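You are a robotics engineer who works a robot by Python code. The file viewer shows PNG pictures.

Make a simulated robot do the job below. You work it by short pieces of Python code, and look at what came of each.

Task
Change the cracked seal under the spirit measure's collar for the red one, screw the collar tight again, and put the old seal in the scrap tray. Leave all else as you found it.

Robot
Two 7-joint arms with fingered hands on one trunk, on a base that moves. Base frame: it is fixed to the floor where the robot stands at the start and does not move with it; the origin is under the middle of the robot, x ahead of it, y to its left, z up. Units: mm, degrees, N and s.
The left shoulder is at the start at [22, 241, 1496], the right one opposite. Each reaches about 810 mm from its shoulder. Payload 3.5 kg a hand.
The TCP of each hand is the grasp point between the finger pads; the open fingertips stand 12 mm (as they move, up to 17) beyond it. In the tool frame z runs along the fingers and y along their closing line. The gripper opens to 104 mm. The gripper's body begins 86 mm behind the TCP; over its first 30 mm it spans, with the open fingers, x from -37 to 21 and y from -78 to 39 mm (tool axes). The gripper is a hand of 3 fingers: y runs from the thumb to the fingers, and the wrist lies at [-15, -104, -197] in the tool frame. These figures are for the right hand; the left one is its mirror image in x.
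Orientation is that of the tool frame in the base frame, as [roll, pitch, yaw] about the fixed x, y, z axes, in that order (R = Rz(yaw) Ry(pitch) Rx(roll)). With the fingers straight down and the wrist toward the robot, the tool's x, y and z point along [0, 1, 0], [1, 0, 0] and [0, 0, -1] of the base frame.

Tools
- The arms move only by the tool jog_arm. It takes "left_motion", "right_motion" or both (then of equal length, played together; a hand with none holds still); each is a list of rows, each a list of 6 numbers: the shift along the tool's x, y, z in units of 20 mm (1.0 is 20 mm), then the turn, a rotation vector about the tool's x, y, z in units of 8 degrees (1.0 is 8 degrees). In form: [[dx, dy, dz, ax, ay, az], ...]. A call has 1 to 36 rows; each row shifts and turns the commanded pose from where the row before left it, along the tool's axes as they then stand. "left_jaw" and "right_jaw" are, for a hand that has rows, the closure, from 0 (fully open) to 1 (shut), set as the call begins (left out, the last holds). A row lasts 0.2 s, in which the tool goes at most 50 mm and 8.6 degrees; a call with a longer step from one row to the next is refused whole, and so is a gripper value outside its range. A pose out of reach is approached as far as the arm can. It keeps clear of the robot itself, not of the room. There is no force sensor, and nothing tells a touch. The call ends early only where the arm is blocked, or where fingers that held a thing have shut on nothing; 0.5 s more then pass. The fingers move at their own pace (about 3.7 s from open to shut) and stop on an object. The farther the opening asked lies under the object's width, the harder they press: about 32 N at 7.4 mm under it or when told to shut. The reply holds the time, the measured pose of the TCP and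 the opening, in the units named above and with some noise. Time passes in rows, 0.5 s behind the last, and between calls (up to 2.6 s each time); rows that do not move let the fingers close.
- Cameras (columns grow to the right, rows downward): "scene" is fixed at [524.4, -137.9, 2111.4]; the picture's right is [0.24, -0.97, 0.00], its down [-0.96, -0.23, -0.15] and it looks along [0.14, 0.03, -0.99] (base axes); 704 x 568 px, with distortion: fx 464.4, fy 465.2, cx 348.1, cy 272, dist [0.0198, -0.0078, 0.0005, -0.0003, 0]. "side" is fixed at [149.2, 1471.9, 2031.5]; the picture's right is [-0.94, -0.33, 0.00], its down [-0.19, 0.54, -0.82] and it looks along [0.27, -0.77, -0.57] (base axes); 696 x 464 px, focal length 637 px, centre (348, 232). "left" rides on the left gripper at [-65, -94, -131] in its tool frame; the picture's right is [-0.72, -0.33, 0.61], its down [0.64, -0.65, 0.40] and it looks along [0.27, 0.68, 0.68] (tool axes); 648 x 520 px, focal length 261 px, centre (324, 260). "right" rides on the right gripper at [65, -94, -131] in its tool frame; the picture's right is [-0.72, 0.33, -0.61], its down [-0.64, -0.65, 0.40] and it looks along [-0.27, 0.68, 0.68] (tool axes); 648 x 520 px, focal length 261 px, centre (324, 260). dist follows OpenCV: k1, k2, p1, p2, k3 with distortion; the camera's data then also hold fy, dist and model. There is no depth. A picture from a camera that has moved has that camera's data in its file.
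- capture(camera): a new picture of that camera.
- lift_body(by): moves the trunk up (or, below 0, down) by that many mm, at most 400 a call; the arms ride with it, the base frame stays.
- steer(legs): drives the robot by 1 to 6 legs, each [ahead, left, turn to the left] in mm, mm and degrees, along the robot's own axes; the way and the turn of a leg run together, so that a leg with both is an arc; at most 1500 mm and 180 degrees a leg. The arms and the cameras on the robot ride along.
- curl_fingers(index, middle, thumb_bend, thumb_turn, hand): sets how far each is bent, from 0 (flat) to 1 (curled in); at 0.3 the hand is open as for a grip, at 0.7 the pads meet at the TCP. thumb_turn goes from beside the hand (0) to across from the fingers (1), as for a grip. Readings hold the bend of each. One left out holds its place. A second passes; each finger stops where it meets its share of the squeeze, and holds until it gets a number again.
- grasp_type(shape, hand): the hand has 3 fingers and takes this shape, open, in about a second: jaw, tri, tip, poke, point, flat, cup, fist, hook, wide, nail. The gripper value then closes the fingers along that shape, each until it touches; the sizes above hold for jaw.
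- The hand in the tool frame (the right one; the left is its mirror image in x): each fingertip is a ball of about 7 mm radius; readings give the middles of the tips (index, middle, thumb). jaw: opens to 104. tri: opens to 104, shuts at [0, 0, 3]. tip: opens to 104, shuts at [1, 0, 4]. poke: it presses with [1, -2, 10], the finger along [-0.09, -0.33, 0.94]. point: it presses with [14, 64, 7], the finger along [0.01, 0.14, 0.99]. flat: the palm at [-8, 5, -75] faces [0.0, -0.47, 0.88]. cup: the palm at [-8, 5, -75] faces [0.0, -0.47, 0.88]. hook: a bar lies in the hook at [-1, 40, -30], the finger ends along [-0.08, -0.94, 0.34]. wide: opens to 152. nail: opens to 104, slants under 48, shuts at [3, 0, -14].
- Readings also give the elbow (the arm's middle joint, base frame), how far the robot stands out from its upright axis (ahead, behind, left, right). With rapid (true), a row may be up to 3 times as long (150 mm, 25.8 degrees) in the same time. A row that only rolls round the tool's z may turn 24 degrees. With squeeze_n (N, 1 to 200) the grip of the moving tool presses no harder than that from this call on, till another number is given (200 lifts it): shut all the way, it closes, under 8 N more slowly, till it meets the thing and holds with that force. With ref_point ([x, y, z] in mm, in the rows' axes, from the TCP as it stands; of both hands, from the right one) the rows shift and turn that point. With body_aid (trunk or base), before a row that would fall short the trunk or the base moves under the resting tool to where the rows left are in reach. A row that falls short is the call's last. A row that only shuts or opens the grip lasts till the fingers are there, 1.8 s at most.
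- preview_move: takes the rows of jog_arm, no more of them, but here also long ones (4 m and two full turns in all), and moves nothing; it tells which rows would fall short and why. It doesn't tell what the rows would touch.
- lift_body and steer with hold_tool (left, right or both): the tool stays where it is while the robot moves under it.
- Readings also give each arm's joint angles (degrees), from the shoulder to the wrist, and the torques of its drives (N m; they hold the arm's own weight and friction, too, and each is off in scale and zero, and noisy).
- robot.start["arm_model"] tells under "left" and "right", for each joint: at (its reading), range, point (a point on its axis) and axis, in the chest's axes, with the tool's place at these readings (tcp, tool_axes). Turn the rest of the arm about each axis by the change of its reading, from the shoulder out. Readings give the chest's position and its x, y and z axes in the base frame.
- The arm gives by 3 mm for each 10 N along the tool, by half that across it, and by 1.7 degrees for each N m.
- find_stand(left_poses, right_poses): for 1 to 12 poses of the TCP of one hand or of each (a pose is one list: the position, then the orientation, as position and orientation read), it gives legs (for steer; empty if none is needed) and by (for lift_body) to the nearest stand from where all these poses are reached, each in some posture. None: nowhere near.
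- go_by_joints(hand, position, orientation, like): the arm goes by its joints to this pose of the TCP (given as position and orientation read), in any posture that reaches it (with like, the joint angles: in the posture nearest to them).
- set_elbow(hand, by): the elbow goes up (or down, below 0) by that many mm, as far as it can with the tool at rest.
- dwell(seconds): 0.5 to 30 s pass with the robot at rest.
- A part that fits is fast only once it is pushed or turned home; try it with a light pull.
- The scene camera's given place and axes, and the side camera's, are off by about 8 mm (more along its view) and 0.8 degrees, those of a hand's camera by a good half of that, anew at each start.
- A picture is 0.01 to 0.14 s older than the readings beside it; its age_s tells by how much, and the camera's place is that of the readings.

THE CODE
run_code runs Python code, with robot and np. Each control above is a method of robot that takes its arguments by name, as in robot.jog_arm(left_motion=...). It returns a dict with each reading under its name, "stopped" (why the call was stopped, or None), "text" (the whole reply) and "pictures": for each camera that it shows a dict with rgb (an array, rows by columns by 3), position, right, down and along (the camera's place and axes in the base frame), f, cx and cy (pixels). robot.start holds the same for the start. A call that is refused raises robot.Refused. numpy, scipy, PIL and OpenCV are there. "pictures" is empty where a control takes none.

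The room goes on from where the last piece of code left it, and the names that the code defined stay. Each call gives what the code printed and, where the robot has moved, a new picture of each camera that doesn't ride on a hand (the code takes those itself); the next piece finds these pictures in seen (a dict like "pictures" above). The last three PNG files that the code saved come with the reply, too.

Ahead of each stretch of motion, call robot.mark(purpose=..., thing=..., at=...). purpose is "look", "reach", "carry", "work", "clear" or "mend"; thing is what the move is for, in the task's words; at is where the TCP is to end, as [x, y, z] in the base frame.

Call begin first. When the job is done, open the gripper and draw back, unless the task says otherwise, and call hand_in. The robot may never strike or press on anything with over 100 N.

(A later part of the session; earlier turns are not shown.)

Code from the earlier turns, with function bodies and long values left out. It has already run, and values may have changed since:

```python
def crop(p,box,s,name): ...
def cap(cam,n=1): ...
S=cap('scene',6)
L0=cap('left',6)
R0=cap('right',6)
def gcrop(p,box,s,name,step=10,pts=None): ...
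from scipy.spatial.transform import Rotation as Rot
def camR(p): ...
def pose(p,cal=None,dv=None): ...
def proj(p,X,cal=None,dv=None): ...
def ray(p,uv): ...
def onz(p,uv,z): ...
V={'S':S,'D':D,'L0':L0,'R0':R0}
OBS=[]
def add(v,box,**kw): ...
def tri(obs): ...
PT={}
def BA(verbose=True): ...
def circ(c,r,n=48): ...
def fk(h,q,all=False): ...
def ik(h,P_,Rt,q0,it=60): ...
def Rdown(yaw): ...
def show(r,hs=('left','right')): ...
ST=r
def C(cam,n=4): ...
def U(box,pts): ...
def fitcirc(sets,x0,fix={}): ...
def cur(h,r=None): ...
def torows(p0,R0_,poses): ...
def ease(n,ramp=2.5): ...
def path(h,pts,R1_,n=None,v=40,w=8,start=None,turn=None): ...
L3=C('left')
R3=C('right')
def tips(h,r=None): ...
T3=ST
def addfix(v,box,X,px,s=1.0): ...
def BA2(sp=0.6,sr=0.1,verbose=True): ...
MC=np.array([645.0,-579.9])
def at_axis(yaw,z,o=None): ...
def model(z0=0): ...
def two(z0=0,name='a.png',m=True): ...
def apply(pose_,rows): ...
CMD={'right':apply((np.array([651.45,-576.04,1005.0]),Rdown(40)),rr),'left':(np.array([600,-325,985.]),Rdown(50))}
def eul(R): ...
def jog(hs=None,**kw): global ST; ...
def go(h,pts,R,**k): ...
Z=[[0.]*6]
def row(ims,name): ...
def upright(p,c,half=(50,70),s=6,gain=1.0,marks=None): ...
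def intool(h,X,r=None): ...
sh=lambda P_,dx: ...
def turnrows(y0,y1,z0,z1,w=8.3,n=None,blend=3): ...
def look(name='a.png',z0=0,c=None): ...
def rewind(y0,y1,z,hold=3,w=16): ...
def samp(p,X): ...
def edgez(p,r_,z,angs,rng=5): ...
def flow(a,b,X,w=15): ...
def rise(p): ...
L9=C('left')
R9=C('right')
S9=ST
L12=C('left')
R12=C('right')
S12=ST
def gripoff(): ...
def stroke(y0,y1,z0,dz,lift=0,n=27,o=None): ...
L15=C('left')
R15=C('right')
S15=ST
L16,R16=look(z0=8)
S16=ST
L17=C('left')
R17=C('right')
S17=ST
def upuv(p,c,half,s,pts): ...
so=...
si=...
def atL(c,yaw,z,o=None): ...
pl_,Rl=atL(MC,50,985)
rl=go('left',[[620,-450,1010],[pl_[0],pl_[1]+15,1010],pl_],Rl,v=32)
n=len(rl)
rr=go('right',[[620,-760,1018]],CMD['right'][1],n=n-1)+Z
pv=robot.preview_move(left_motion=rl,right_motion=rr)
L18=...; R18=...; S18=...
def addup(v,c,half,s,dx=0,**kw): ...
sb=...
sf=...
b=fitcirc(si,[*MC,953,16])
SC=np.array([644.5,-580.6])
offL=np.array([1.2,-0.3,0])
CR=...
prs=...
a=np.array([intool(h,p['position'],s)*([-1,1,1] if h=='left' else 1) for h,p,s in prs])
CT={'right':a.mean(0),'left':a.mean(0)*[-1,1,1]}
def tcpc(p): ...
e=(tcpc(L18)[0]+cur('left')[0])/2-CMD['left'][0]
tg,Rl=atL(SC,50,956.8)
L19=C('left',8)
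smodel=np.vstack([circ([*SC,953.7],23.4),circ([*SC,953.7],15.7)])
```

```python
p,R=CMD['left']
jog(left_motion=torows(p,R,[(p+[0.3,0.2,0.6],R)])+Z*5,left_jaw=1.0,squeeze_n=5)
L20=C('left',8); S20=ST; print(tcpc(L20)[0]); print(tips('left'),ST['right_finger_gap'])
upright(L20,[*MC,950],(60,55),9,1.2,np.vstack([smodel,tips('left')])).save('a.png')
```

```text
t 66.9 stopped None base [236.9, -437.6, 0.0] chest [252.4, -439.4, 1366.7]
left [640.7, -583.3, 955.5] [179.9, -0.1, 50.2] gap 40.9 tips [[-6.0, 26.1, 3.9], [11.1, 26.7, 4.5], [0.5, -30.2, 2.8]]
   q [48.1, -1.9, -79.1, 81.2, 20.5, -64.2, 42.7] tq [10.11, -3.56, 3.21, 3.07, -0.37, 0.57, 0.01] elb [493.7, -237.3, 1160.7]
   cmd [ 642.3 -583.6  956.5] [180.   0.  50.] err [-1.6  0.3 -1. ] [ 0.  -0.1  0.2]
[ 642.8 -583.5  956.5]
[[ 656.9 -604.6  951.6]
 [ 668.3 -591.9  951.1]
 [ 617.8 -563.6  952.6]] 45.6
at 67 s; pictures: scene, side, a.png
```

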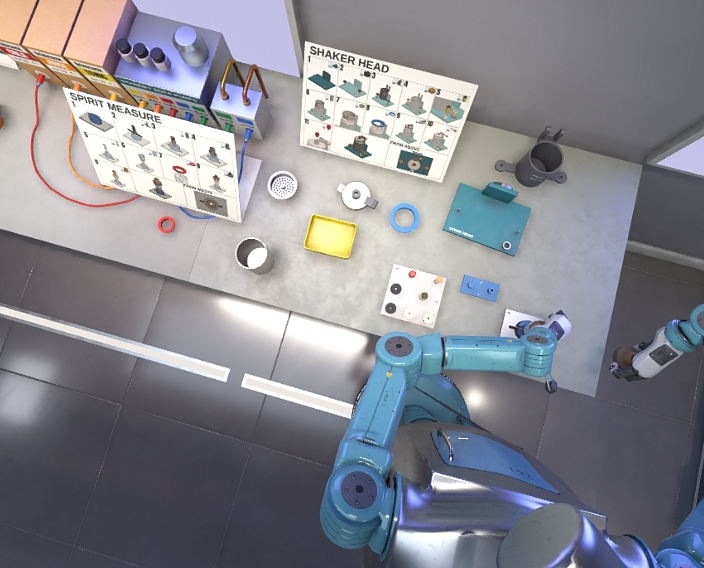

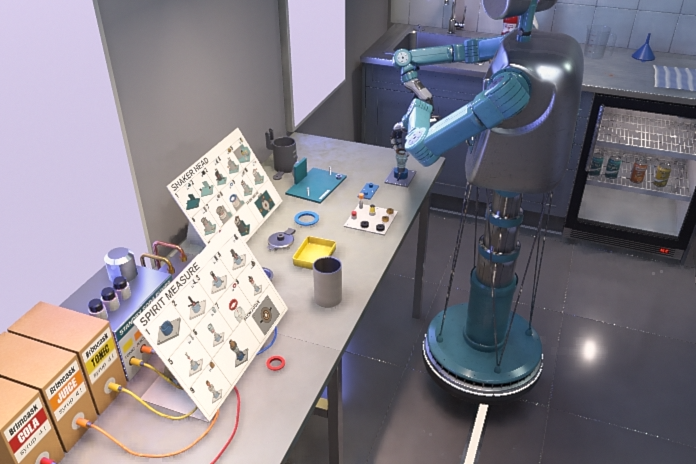

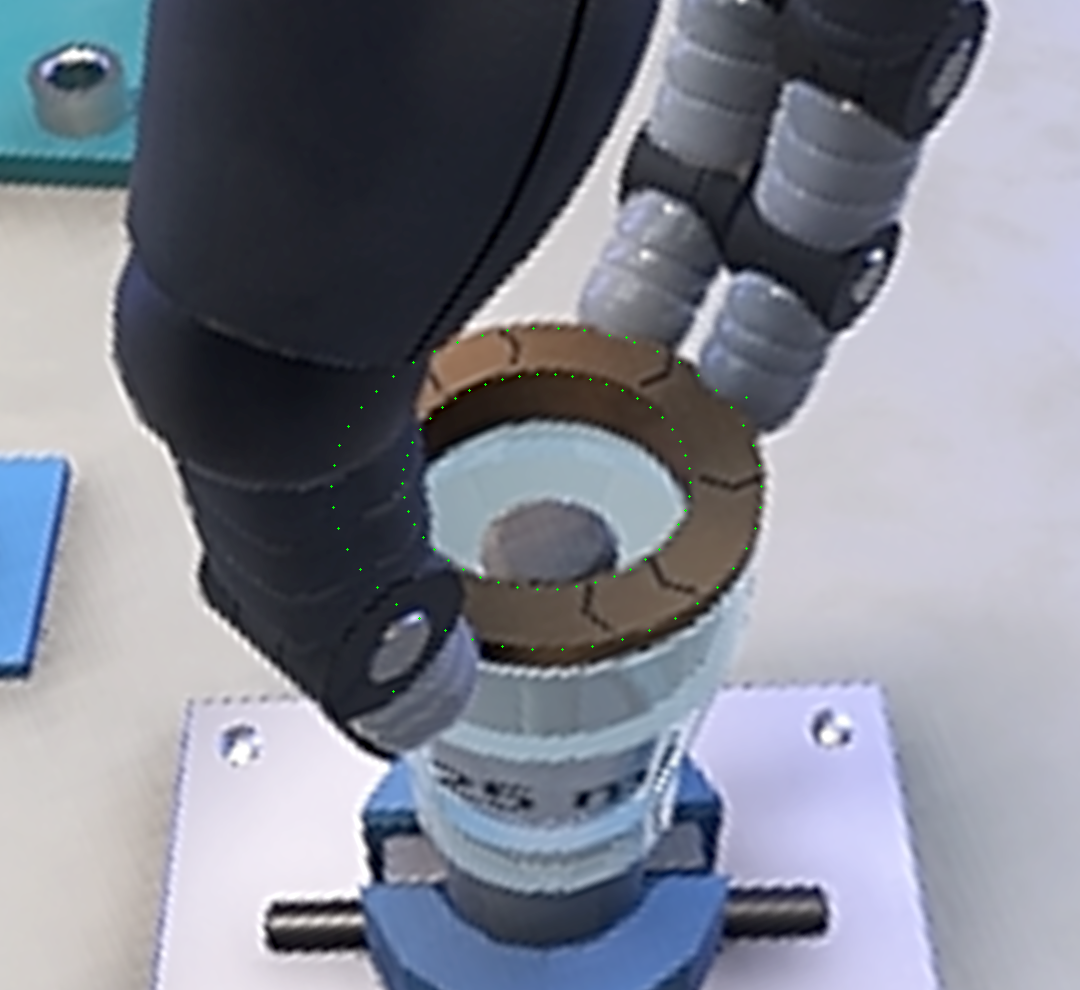

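```python
p,R=CMD['left']; SEATCMD=CMD['left']
robot.mark(purpose='carry',thing="cracked seal",at=(p+[0,0,10]).tolist())
jog(left_motion=torows(p,R,[(p+[0,0,z],R) for z in (1.5,4,7,10)]))
L21=C('left',8); print(tcpc(L21)[0])
upright(L21,[*MC,950],(60,55),9,1.2,np.vstack([smodel,tips('left')])).save('a.png')
```

```text
t 68.2 stopped None base [236.9, -437.7, 0.0] chest [252.4, -439.4, 1366.7]
left [642.8, -584.1, 965.7] [179.9, -0.1, 50.2] gap 40.9 tips [[-6.0, 26.1, 3.9], [11.1, 26.7, 4.5], [-0.9, -29.7, 3.1]]
   q [48.7, -1.7, -78.6, 82.6, 21.0, -65.7, 42.7] tq [10.18, -3.65, 3.31, 3.0, -0.41, 0.58, 0.01] elb [495.0, -234.9, 1159.5]
   cmd [ 642.3 -583.6  966.5] [180.   0.  50.] err [ 0.5 -0.5 -0.8] [ 0.  -0.1  0.2]
[ 643.  -584.3  965.2]
at 68 s; pictures: scene, side, a.png
```

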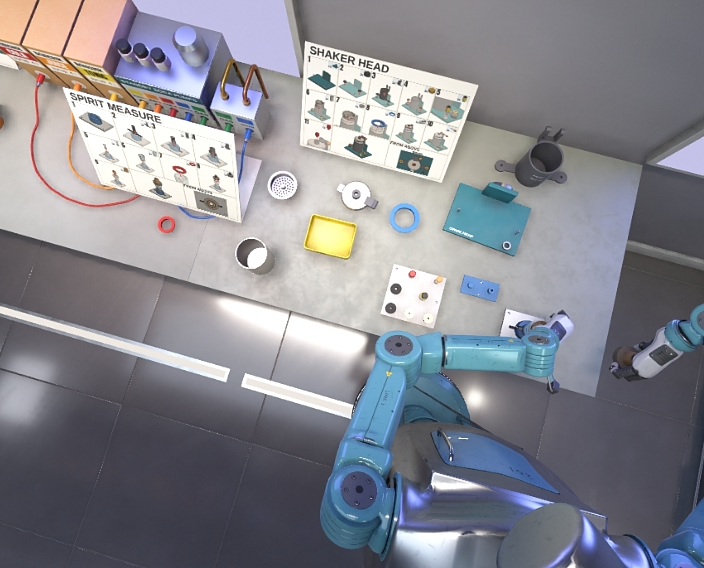

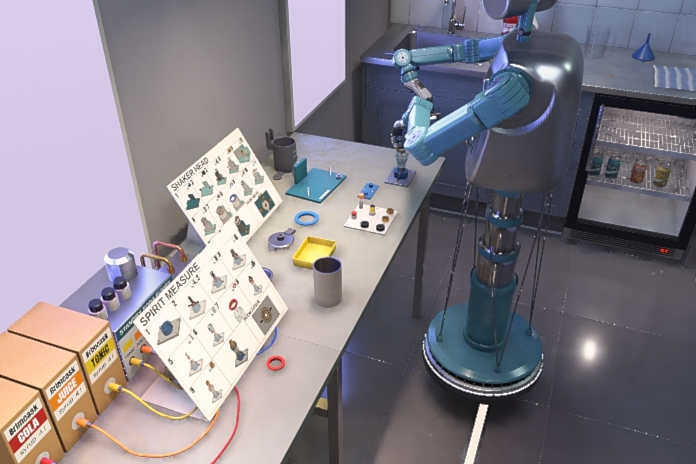

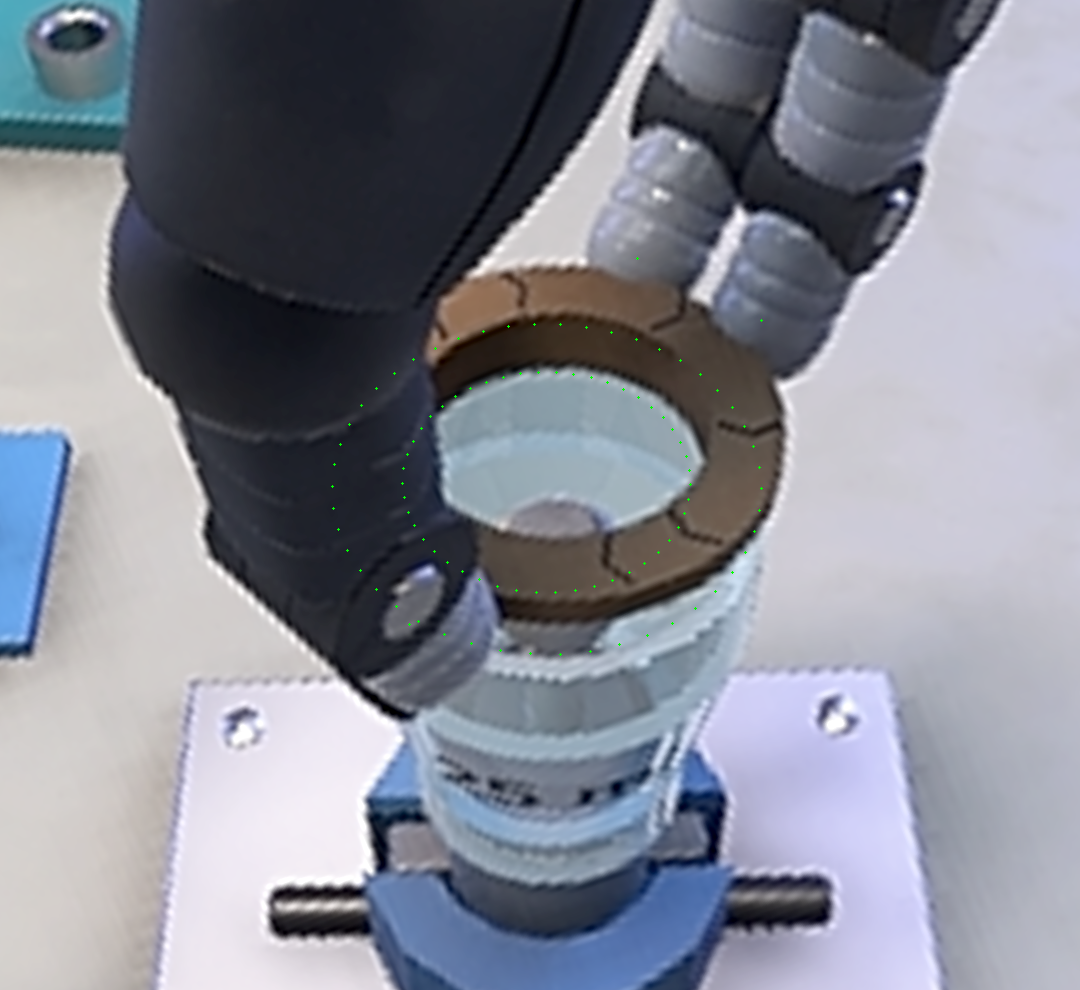

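```python
ZT=842.0
trc=np.array([onz(S,(140+X/6-.5,160+Y/6-.5),ZT+24) for X,Y in [(1035,325),(1303,385),(1250,595),(982,525)]]); TR=trc.mean(0); print(trc,TR)
p,R=CMD['left']; DY=365
tg=np.array([TR[0]-10,TR[1]-DY,965])
rl=go('left',[p+[0,0,45],[720,-450,1000],tg],Rdown(75),v=35,turn=(0.12,1))
print(np.array([apply(CMD['left'],rl[:i+1])[0] for i in range(4)]))
pv=robot.preview_move(left_motion=rl); print(pv['text'])
if pv['text'].startswith('every row'):
    robot.mark(purpose='carry',thing="cracked seal",at=[TR[0],TR[1],858.])
    jog(left_motion=rl)
    L22=C('left',8); R22=C('right',6); Sc22=C('scene',6); B0=ST
    ST=robot.steer(legs=[[0,DY,0]]); show(ST); B1=ST
    L23=C('left',6)
    crop(L22,(0,0,648,520),2,'a.png'); gcrop(L23,(0,0,648,520),2,'b.png',50,pts=proj(L23,np.vstack([trc,list(PT.values())])))
    row([upright(R22,[*MC,935],(50,60),6),gcrop(Sc22,(495,305,560,355),12,None)],'c.png')
```

```text
[[817.5  52.5 866. ]
 [819.  -74.5 866. ]
 [718.4 -74.1 866. ]
 [720.9  52.7 866. ]] [769.  -10.8 866. ]
[[ 642.9 -582.5  977. ]
 [ 649.6 -571.1  996. ]
 [ 665.2 -544.3 1005.7]
 [ 681.7 -515.9 1005.7]]
every row is in reach
left fingertips at the last pose, as now bent (base frame): [[782.0, -387.0, 961.0], [788.0, -371.0, 961.0], [730.0, -368.0, 962.0]]
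t 70.8 stopped None base [236.9, -437.6, 0.0] chest [252.4, -439.4, 1366.9]
left [759.7, -374.9, 963.1] [180.0, -0.4, 75.1] gap 41.8 tips [[-6.0, 26.1, 3.9], [11.1, 26.7, 4.5], [0.3, -31.6, 3.2]]
   q [48.1, 21.3, -66.0, 87.1, 23.0, -64.8, 47.1] tq [11.33, -0.31, 3.62, 2.9, -0.31, 0.5, -0.03] elb [488.6, -113.7, 1171.5]
   cmd [ 759.  -375.8  965. ] [180.   0.  75.] err [ 0.7  0.9 -1.9] [ 0.4 -0.1  0.1]
t 73.2 stopped None base [239.3, -74.3, 0.2] chest [251.2, -73.7, 1366.0]
left [758.9, -6.8, 964.0] [-180.0, -0.2, 75.4] gap 41.8 tips [[-6.0, 26.1, 3.9], [11.1, 26.7, 4.5], [0.3, -31.6, 3.2]]
   q [48.1, 21.3, -66.0, 87.1, 23.3, -64.8, 46.9] tq [12.04, -0.29, 3.61, 2.66, -0.53, 0.42, 0.05] elb [488.4, 254.0, 1170.7]
right [619.6, -393.5, 1019.6] [179.7, -0.2, -120.1] gap 45.7 tips [[5.8, 26.8, 4.0], [-11.6, 27.0, 3.7], [-0.3, -35.7, 3.7]]
   q [56.3, 49.1, -61.6, 78.6, 99.0, -106.7, -121.6] tq [11.02, 4.27, 4.93, 1.33, 0.44, -0.27, 0.01] elb [457.3, -524.4, 1249.7]
at 73 s; pictures: scene, side, a.png, b.png, c.png
```

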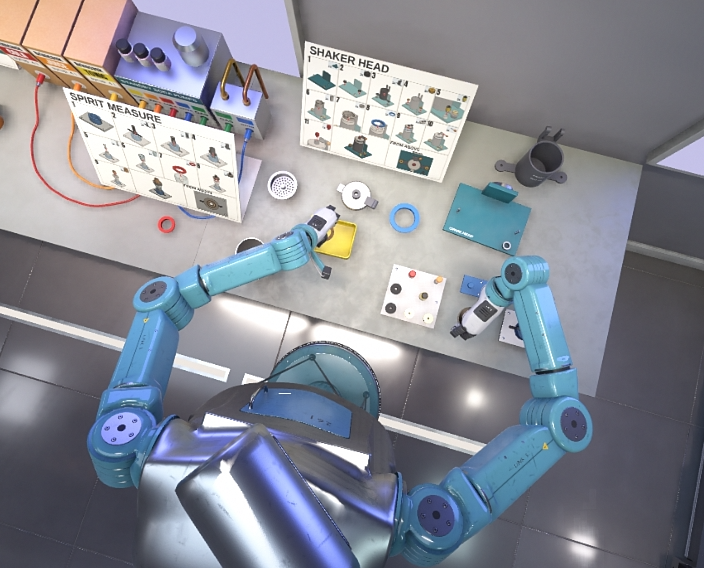

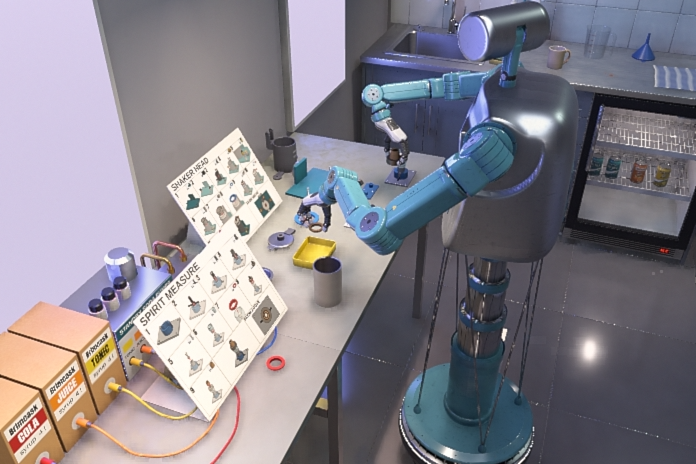

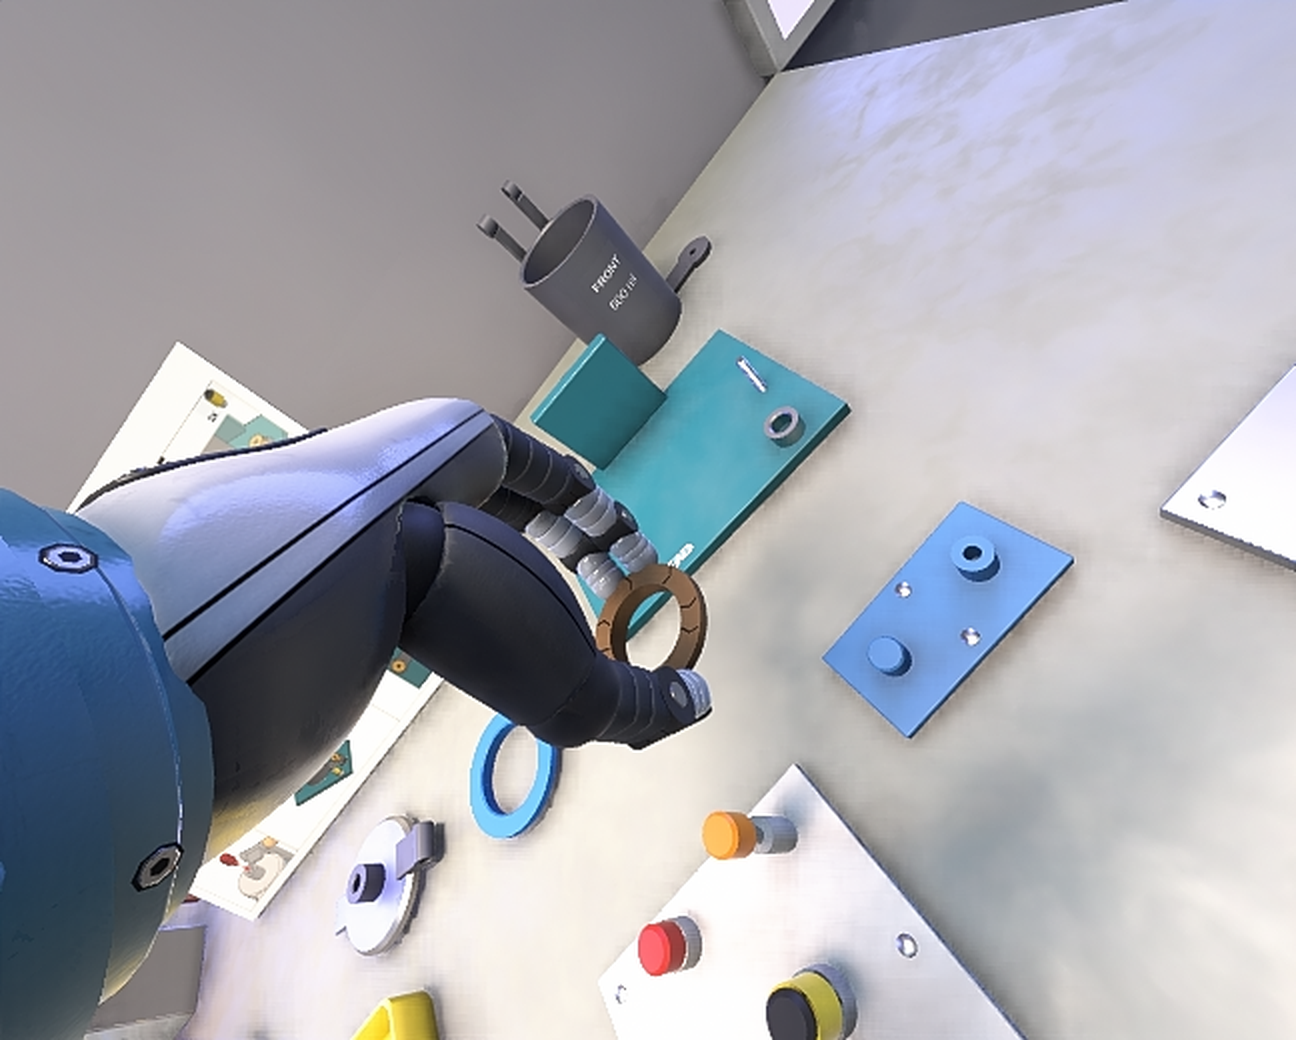

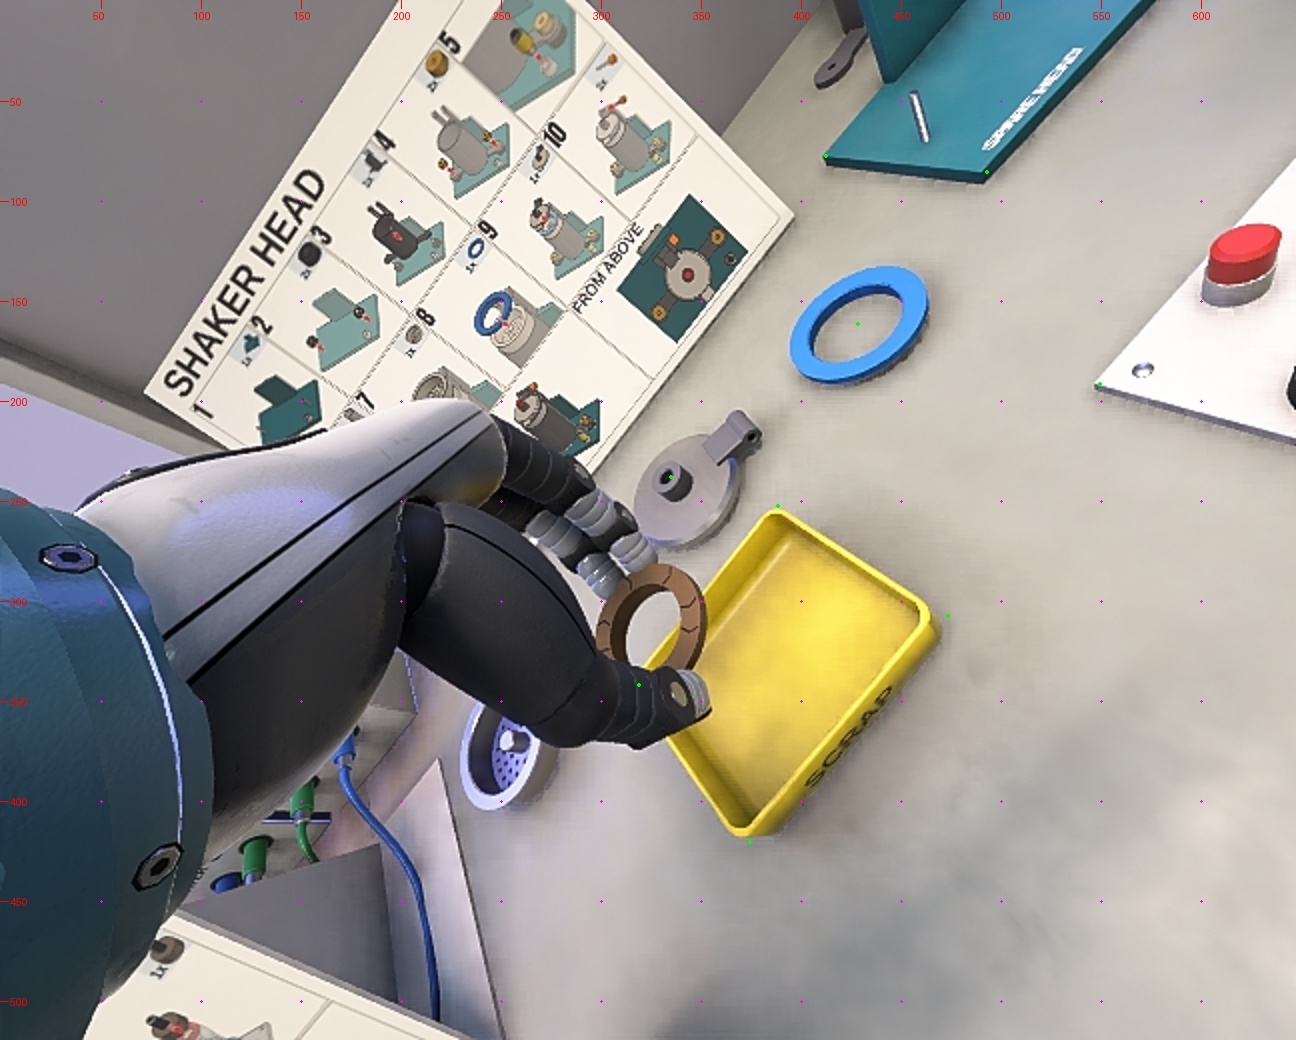

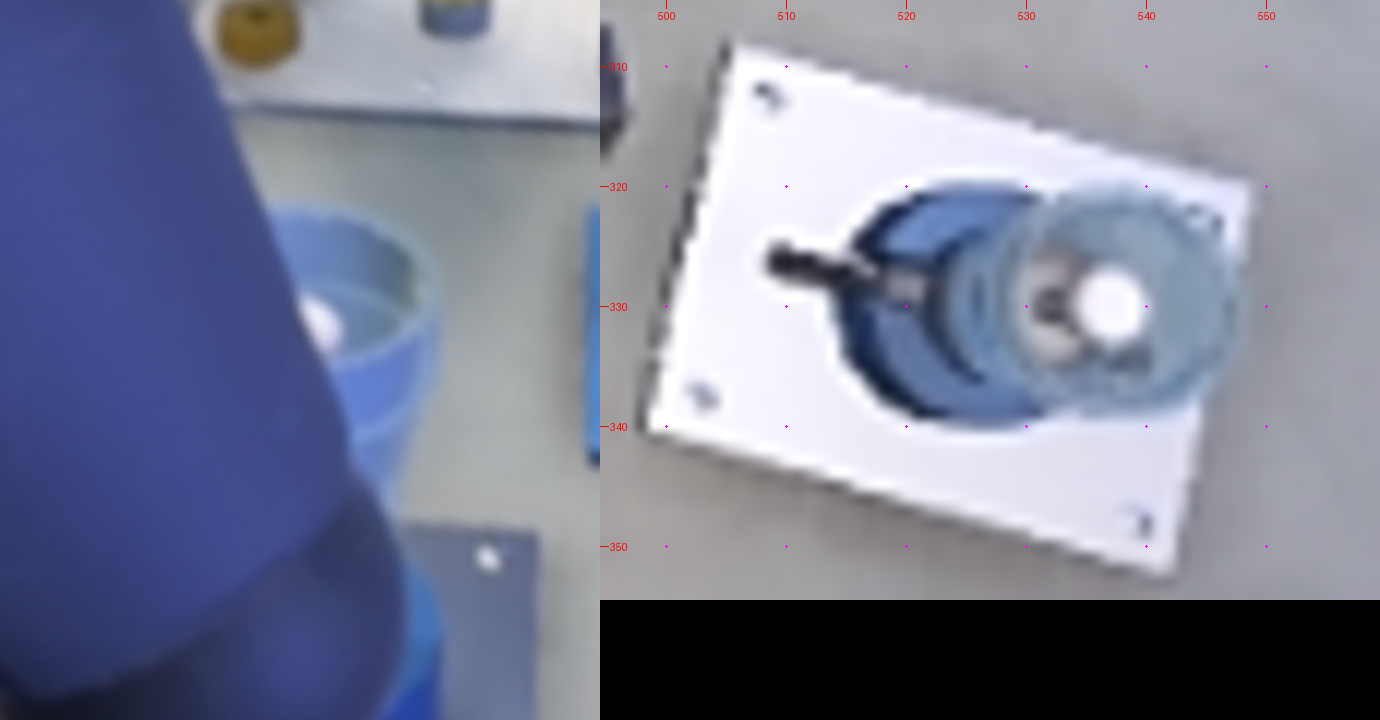

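```python
R23=C('right',4)
def resync(h,p):
    a,Ra=cur(h); b,Rb=tcpc(p); CMD[h]=((a+b)/2,Rot.from_matrix([Ra,Rb]).mean().as_matrix())
resync('left',L23); resync('right',R23); print(CMD['left'][0],eul(CMD['left'][1]))
trc2=np.array([onz(L23,(x/2-.5,y/2-.5),867) for x,y in[(773,505),(935,610),(742,843)]]); print(trc2)
tg=np.array([TR[0]-5.5,TR[1]+6.5,858.5])
rl=go('left',[tg+[0,0,50],tg],Rdown(30),v=22,turn=(0,0.78))
pv=robot.preview_move(left_motion=rl); print(len(rl),pv['text'])
if pv['text'].startswith('every row'):
    robot.mark(purpose='carry',thing="cracked seal",at=tg.tolist())
    jog(left_motion=rl)
    L24=C('left',6); print(tcpc(L24)[0])
    row([upright(L24,[*TR[:2],850],(90,70),5),gcrop(C('side'),(280,200,360,290),7,None)],'a.png')
```

```text
[759.5  -6.6 963.9] [180.   -0.2  75.3]
[[821.5 -73.1 867. ]
 [723.5 -73.2 867. ]
 [722.7  55.4 867. ]]
10 every row is in reach
left fingertips at the last pose, as now bent (base frame): [[771.0, -30.0, 855.0], [786.0, -22.0, 855.0], [747.0, 23.0, 856.0]]
t 76.2 stopped None base [236.0, -75.4, 0.3] chest [250.8, -72.6, 1365.3]
left [762.7, -4.3, 857.7] [-180.0, -0.1, 30.2] gap 39.5 tips [[-6.0, 26.1, 3.9], [11.1, 26.7, 4.5], [0.3, -31.6, 3.2]]
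   q [50.7, 13.9, -72.1, 47.8, 81.1, -36.9, -42.2] tq [13.07, -0.55, 2.79, 1.94, 0.43, 0.4, -0.03] elb [500.7, 215.4, 1173.5]
   cmd [763.5  -4.3 858.5] [180.   0.  30.] err [-0.8  0.  -0.8] [ 0.1 -0.1  0.2]
[761.4  -4.3 857.1]
at 76 s; pictures: scene, side, a.png
```

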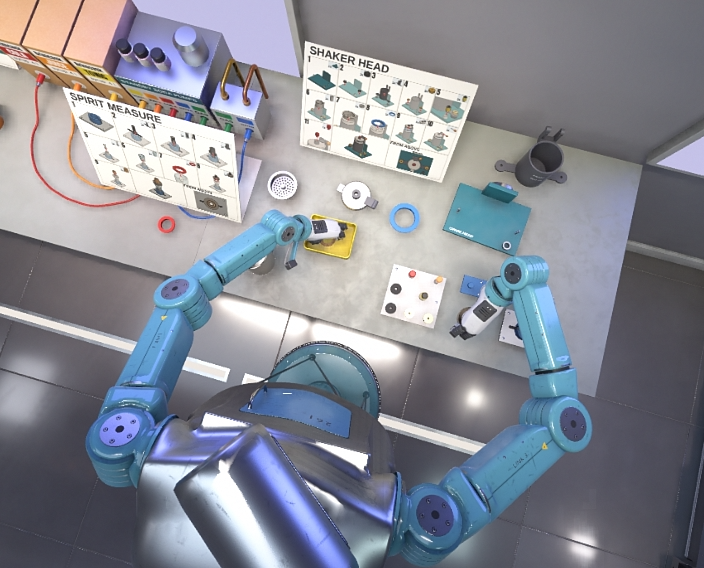

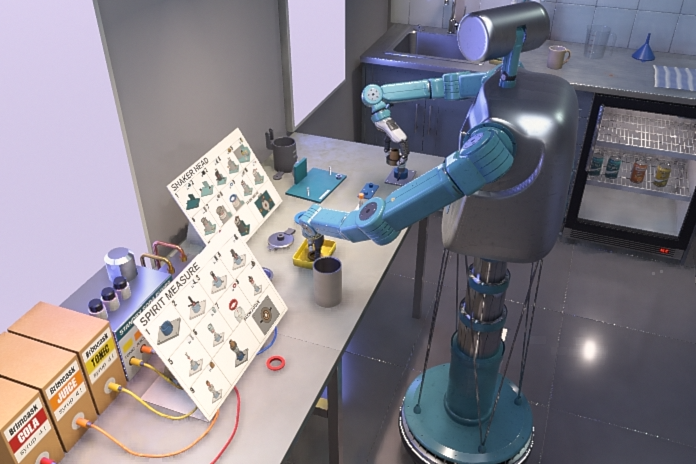

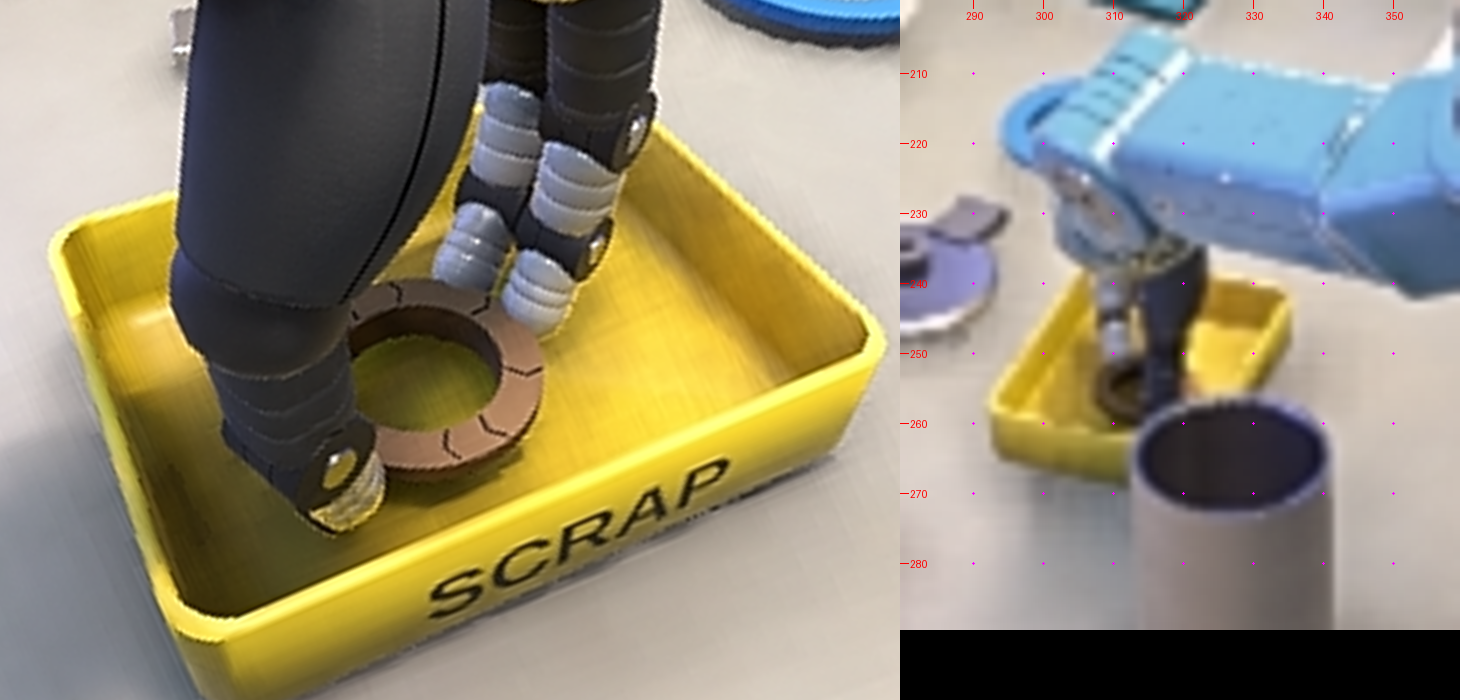

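```python
RC=np.array([695.7,447.7])
p,R=CMD['left']; tg,Rl=atL(RC,140,885)
rl=Z*3+go('left',[p+[0,0,90],[735,60,1020],[690,300,1020],[tg[0],tg[1],975],tg],Rl,v=42,turn=(0.08,0.9))
P_=np.array([apply(CMD['left'],rl[:i+1])[0] for i in range(len(rl))]); print(P_)
pv=robot.preview_move(left_motion=rl); print(len(rl),pv['text'])
```

```text
[[ 763.5   -4.3  858.5]
 [ 763.5   -4.3  858.5]
 [ 763.5   -4.3  858.5]
 [ 763.4   -4.2  870.5]
 [ 762.7   -2.6  897.4]
 [ 760.     3.5  934.3]
 [ 754.1   16.8  968.7]
 [ 744.3   40.9  995.1]
 [ 734.8   74.3 1009.1]
 [ 726.5  110.2 1016.1]
 [ 718.9  146.7 1019.2]
 [ 711.8  183.6 1020. ]
 [ 705.4  220.5 1019.3]
 [ 700.   257.6 1017.3]
 [ 695.9  294.6 1013.6]
 [ 693.4  331.6 1007.8]
 [ 693.2  368.1  999.1]
 [ 694.7  402.3  984.4]
 [ 696.   428.7  958.1]
 [ 696.6  443.1  923.7]
 [ 696.8  446.8  897. ]
 [ 696.8  447.2  885. ]]
22 every row is in reach
left fingertips at the last pose, as now bent (base frame): [[718.0, 464.0, 881.0], [706.0, 475.0, 881.0], [677.0, 424.0, 882.0]]
at 76 s; pictures: scene, side
```

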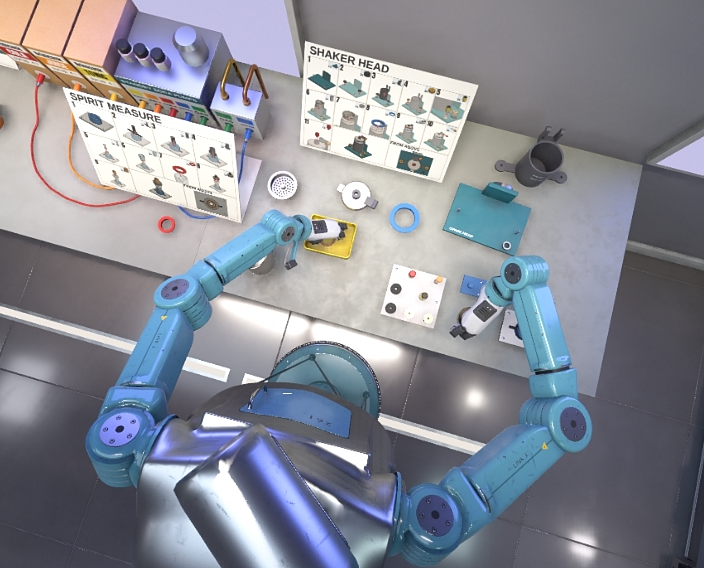

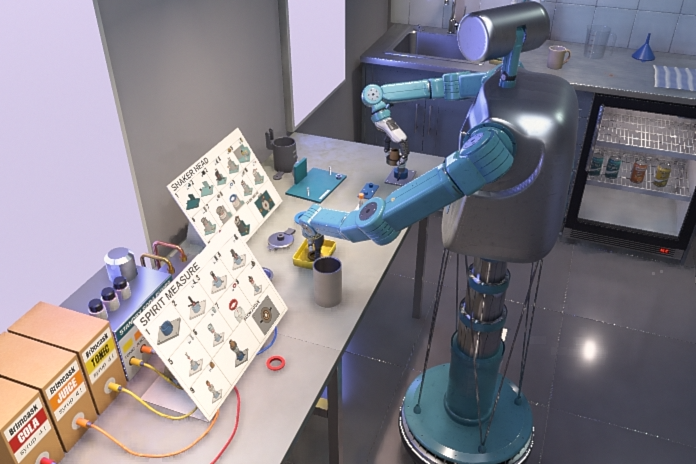

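```python
robot.mark(purpose='clear',thing="cracked seal",at=CMD['left'][0].tolist())
jog(left_motion=Z,left_jaw=0.44)
robot.mark(purpose='reach',thing="red seal",at=tg.tolist())
jog(left_motion=rl[3:],left_jaw=0.41)
L25=C('left',8); S25=ST; print(tcpc(L25)[0])
rmodel=lambda c,z: np.vstack([circ([*c[:2],z],23.4),circ([*c[:2],z],15.7)])
upright(L25,[*RC,850],(60,60),8,1.0,rmodel(RC,850)).save('a.png'); crop(L25,(0,0,648,520),2,'b.png')
```

```text
t 77.4 stopped None base [236.0, -75.4, 0.3] chest [250.8, -72.7, 1365.3]
left [762.8, -4.1, 857.8] [-180.0, -0.1, 30.2] gap 58.6 tips [[-5.6, 35.9, 5.3], [11.0, 36.3, 3.7], [0.6, -37.2, 2.7]]
   q [50.7, 14.0, -72.1, 47.8, 81.0, -36.9, -42.1] tq [12.55, -0.05, 2.73, 2.19, 0.38, 0.5, 0.01] elb [501.9, 215.8, 1172.3]
   cmd [763.5  -4.3 858.5] [180.   0.  30.] err [-0.7  0.2 -0.7] [ 0.1 -0.1  0.2]
t 81.7 stopped None base [236.0, -75.4, 0.3] chest [250.7, -72.7, 1365.4]
left [695.9, 448.6, 885.7] [179.8, 0.0, 140.1] gap 63.2 tips [[-5.5, 38.3, 4.7], [11.1, 36.9, 3.1], [0.2, -37.8, 3.4]]
   q [34.1, 58.3, -60.1, 75.4, 24.6, -53.3, 88.2] tq [8.19, 6.75, 3.65, 0.96, -0.68, 0.21, 0.07] elb [378.7, 413.9, 1218.2]
   cmd [696.8 447.2 885. ] [180.   0. 140.] err [-0.9  1.4  0.7] [ 0.2 -0.1  0.1]
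[696.6 447.8 884.3]
at 82 s; pictures: scene, side, a.png, b.png
```

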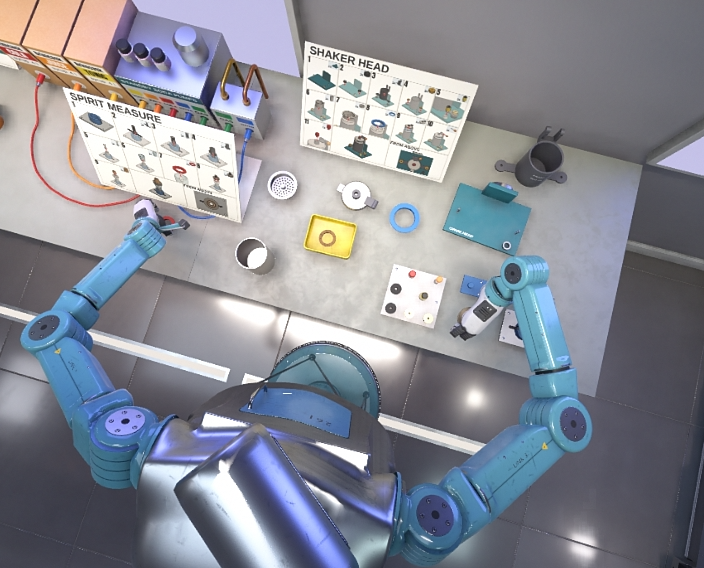

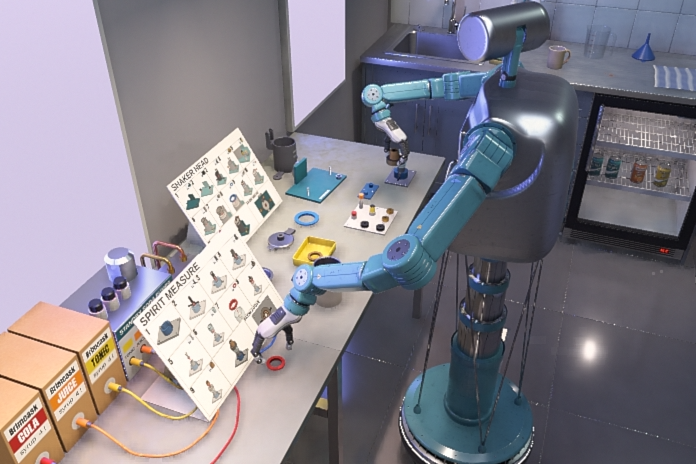

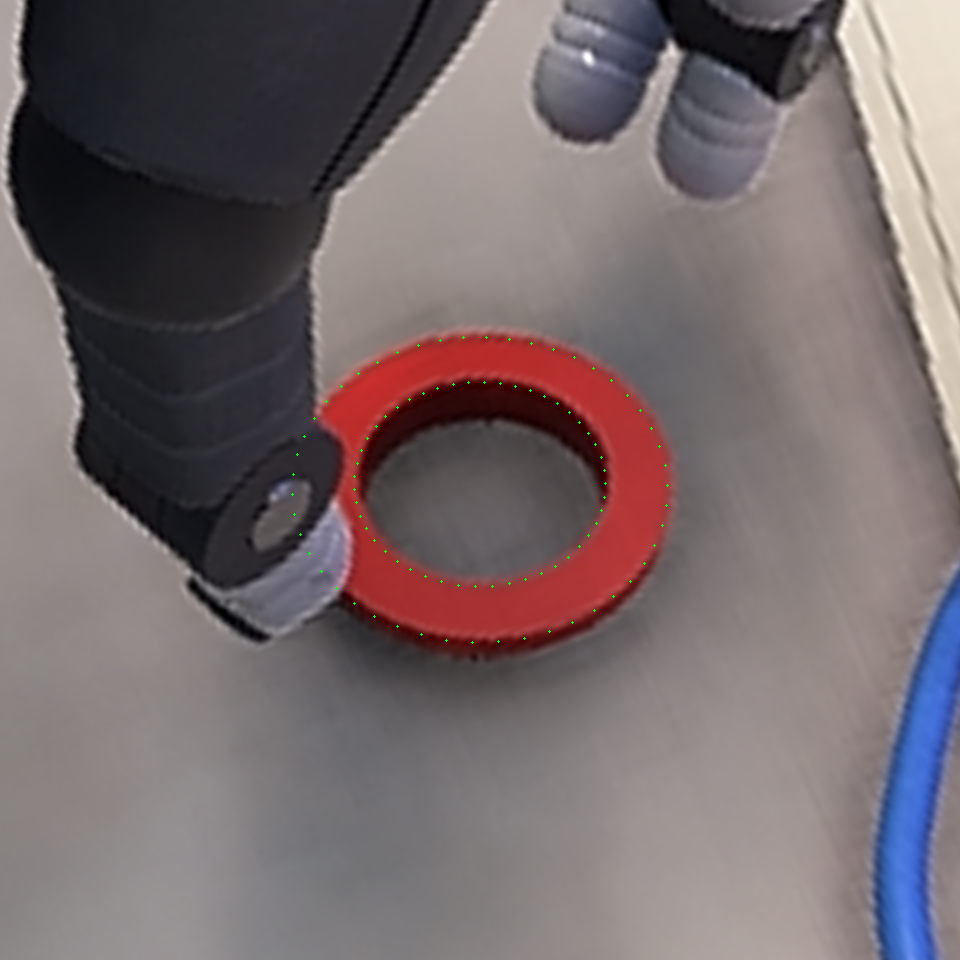

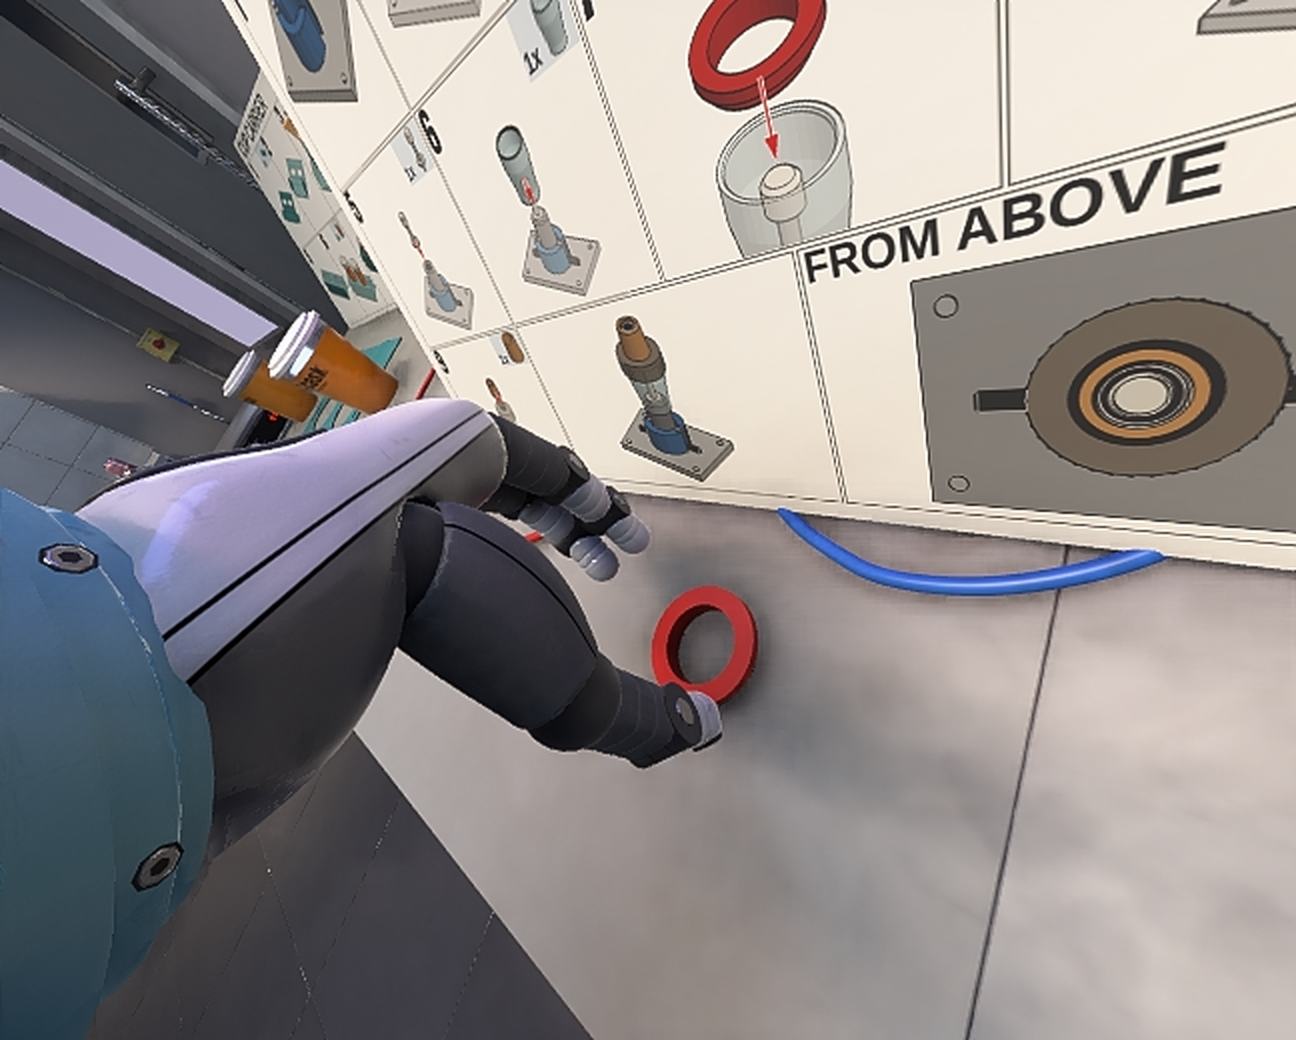

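```python
RC=np.array([695.9,448.1]); offL=np.array([0.8,-0.5,0])
tg,Rl=atL(RC,140,853.5); e=np.array([-0.5,1.0,0.0])
robot.mark(purpose='reach',thing="red seal",at=tg.tolist())
jog(left_motion=go('left',[tg-e+[0,0,14],tg-e],Rl,n=4),left_jaw=0.45)
L26=C('left',8); print(tg,tcpc(L26)[0]); print(tips('left'))
upright(L26,[*RC,847],(60,55),9,1.0,rmodel(RC,850)).save('a.png')
```

```text
t 82.8 stopped None base [236.0, -75.4, 0.3] chest [250.9, -72.6, 1365.3]
left [696.2, 446.4, 853.8] [179.7, -0.1, 140.0] gap 56.1 tips [[-5.3, 36.1, 3.4], [11.7, 35.8, 4.3], [0.6, -36.4, 3.1]]
   q [33.0, 53.9, -60.3, 68.4, 22.0, -49.3, 88.7] tq [8.27, 6.63, 3.34, 0.96, -0.64, 0.07, 0.06] elb [382.4, 396.6, 1203.1]
   cmd [697.3 447.  853.5] [180.   0. 140.] err [-1.1 -0.6  0.3] [ 0.3 -0.1 -0. ]
[696.8 448.  853.5] [696.2 446.5 853.5]
[[723.5 470.7 850.6]
 [710.3 481.4 849.7]
 [672.3 418.9 850.5]]
at 83 s; pictures: scene, side, a.png
```

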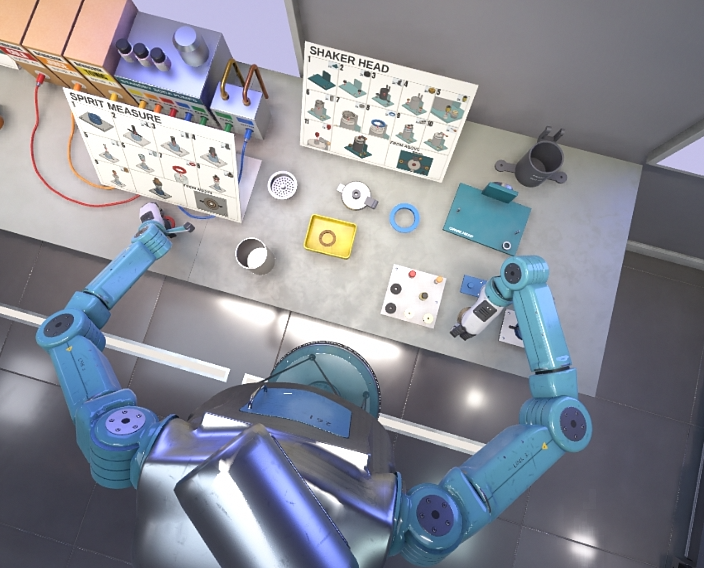

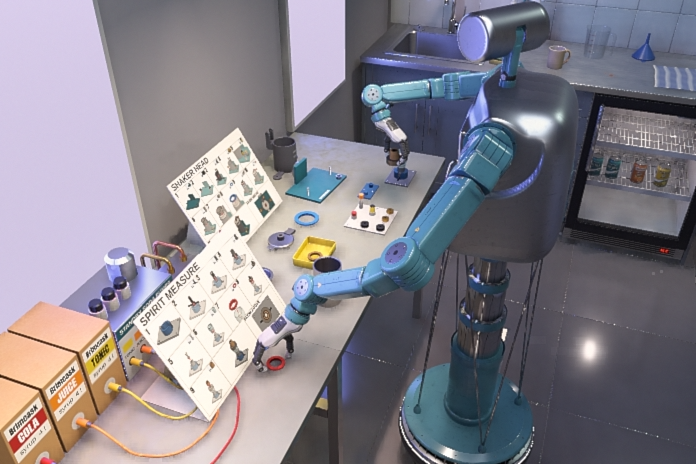

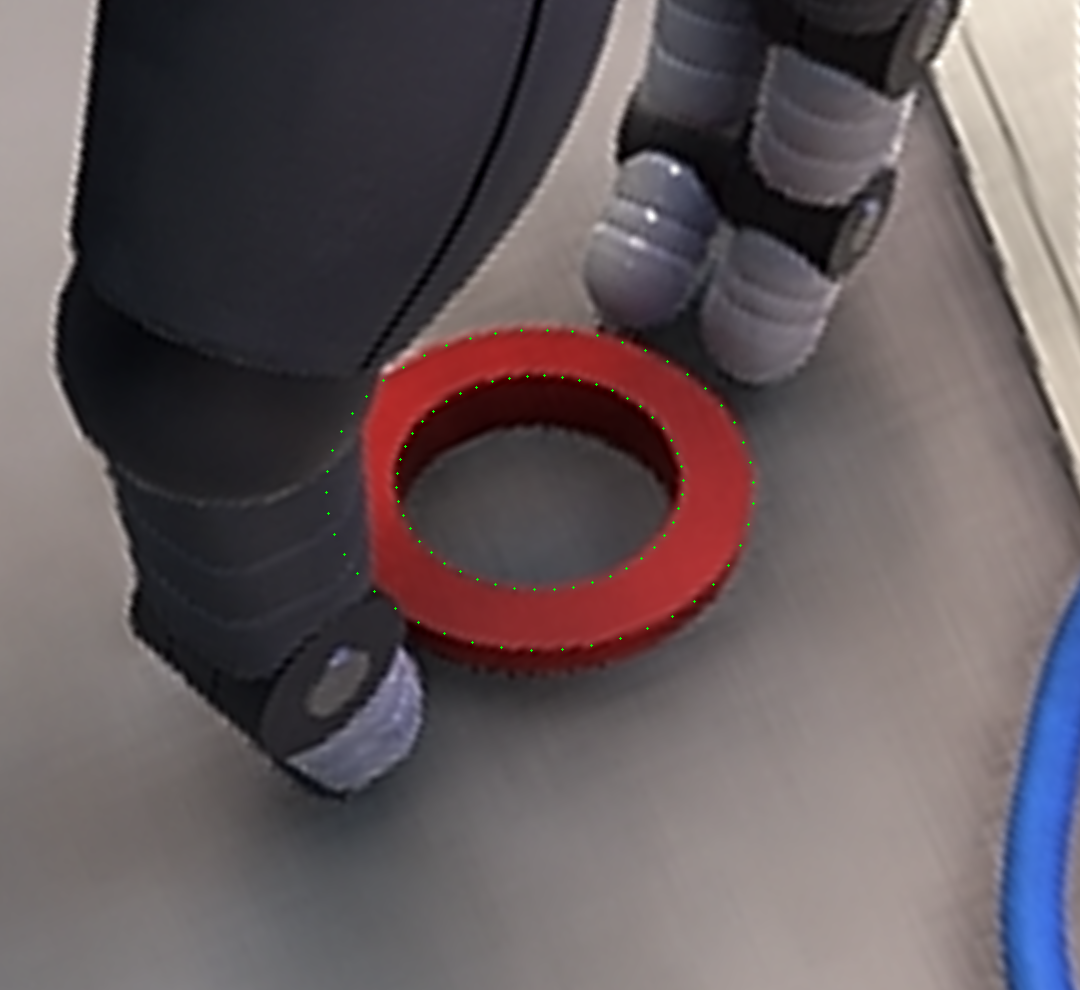

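```python
p,R=CMD['left']
jog(left_motion=torows(p,R,[(p+[0.5,0.9,-0.8],R)])+Z*5,left_jaw=1.0,squeeze_n=5)
L27=C('left',8); S27=ST; print(tcpc(L27)[0]); print(tips('left'))
row([gcrop(p,(280,260,380,380),7,None) for p in (L22,L27)],'a.png')
```

```text
t 84.4 stopped None base [236.0, -75.4, 0.3] chest [250.7, -72.8, 1365.4]
left [697.5, 447.2, 852.9] [179.8, 0.0, 140.0] gap 41.6 tips [[-6.6, 27.1, 4.1], [10.5, 27.9, 3.7], [-0.5, -29.3, 3.2]]
   q [33.1, 53.6, -60.3, 67.8, 22.1, -49.1, 88.4] tq [8.5, 6.76, 3.1, 0.75, -0.47, 0.02, -0.01] elb [385.1, 393.7, 1203.1]
   cmd [697.8 447.9 852.7] [180.   0. 140.] err [-0.3 -0.7  0.2] [ 0.2 -0.1  0. ]
[695.6 448.1 853. ]
[[720.  463.7 848.9]
 [707.4 475.3 849.3]
 [679.1 424.4 849.6]]
at 84 s; pictures: scene, side, a.png
```

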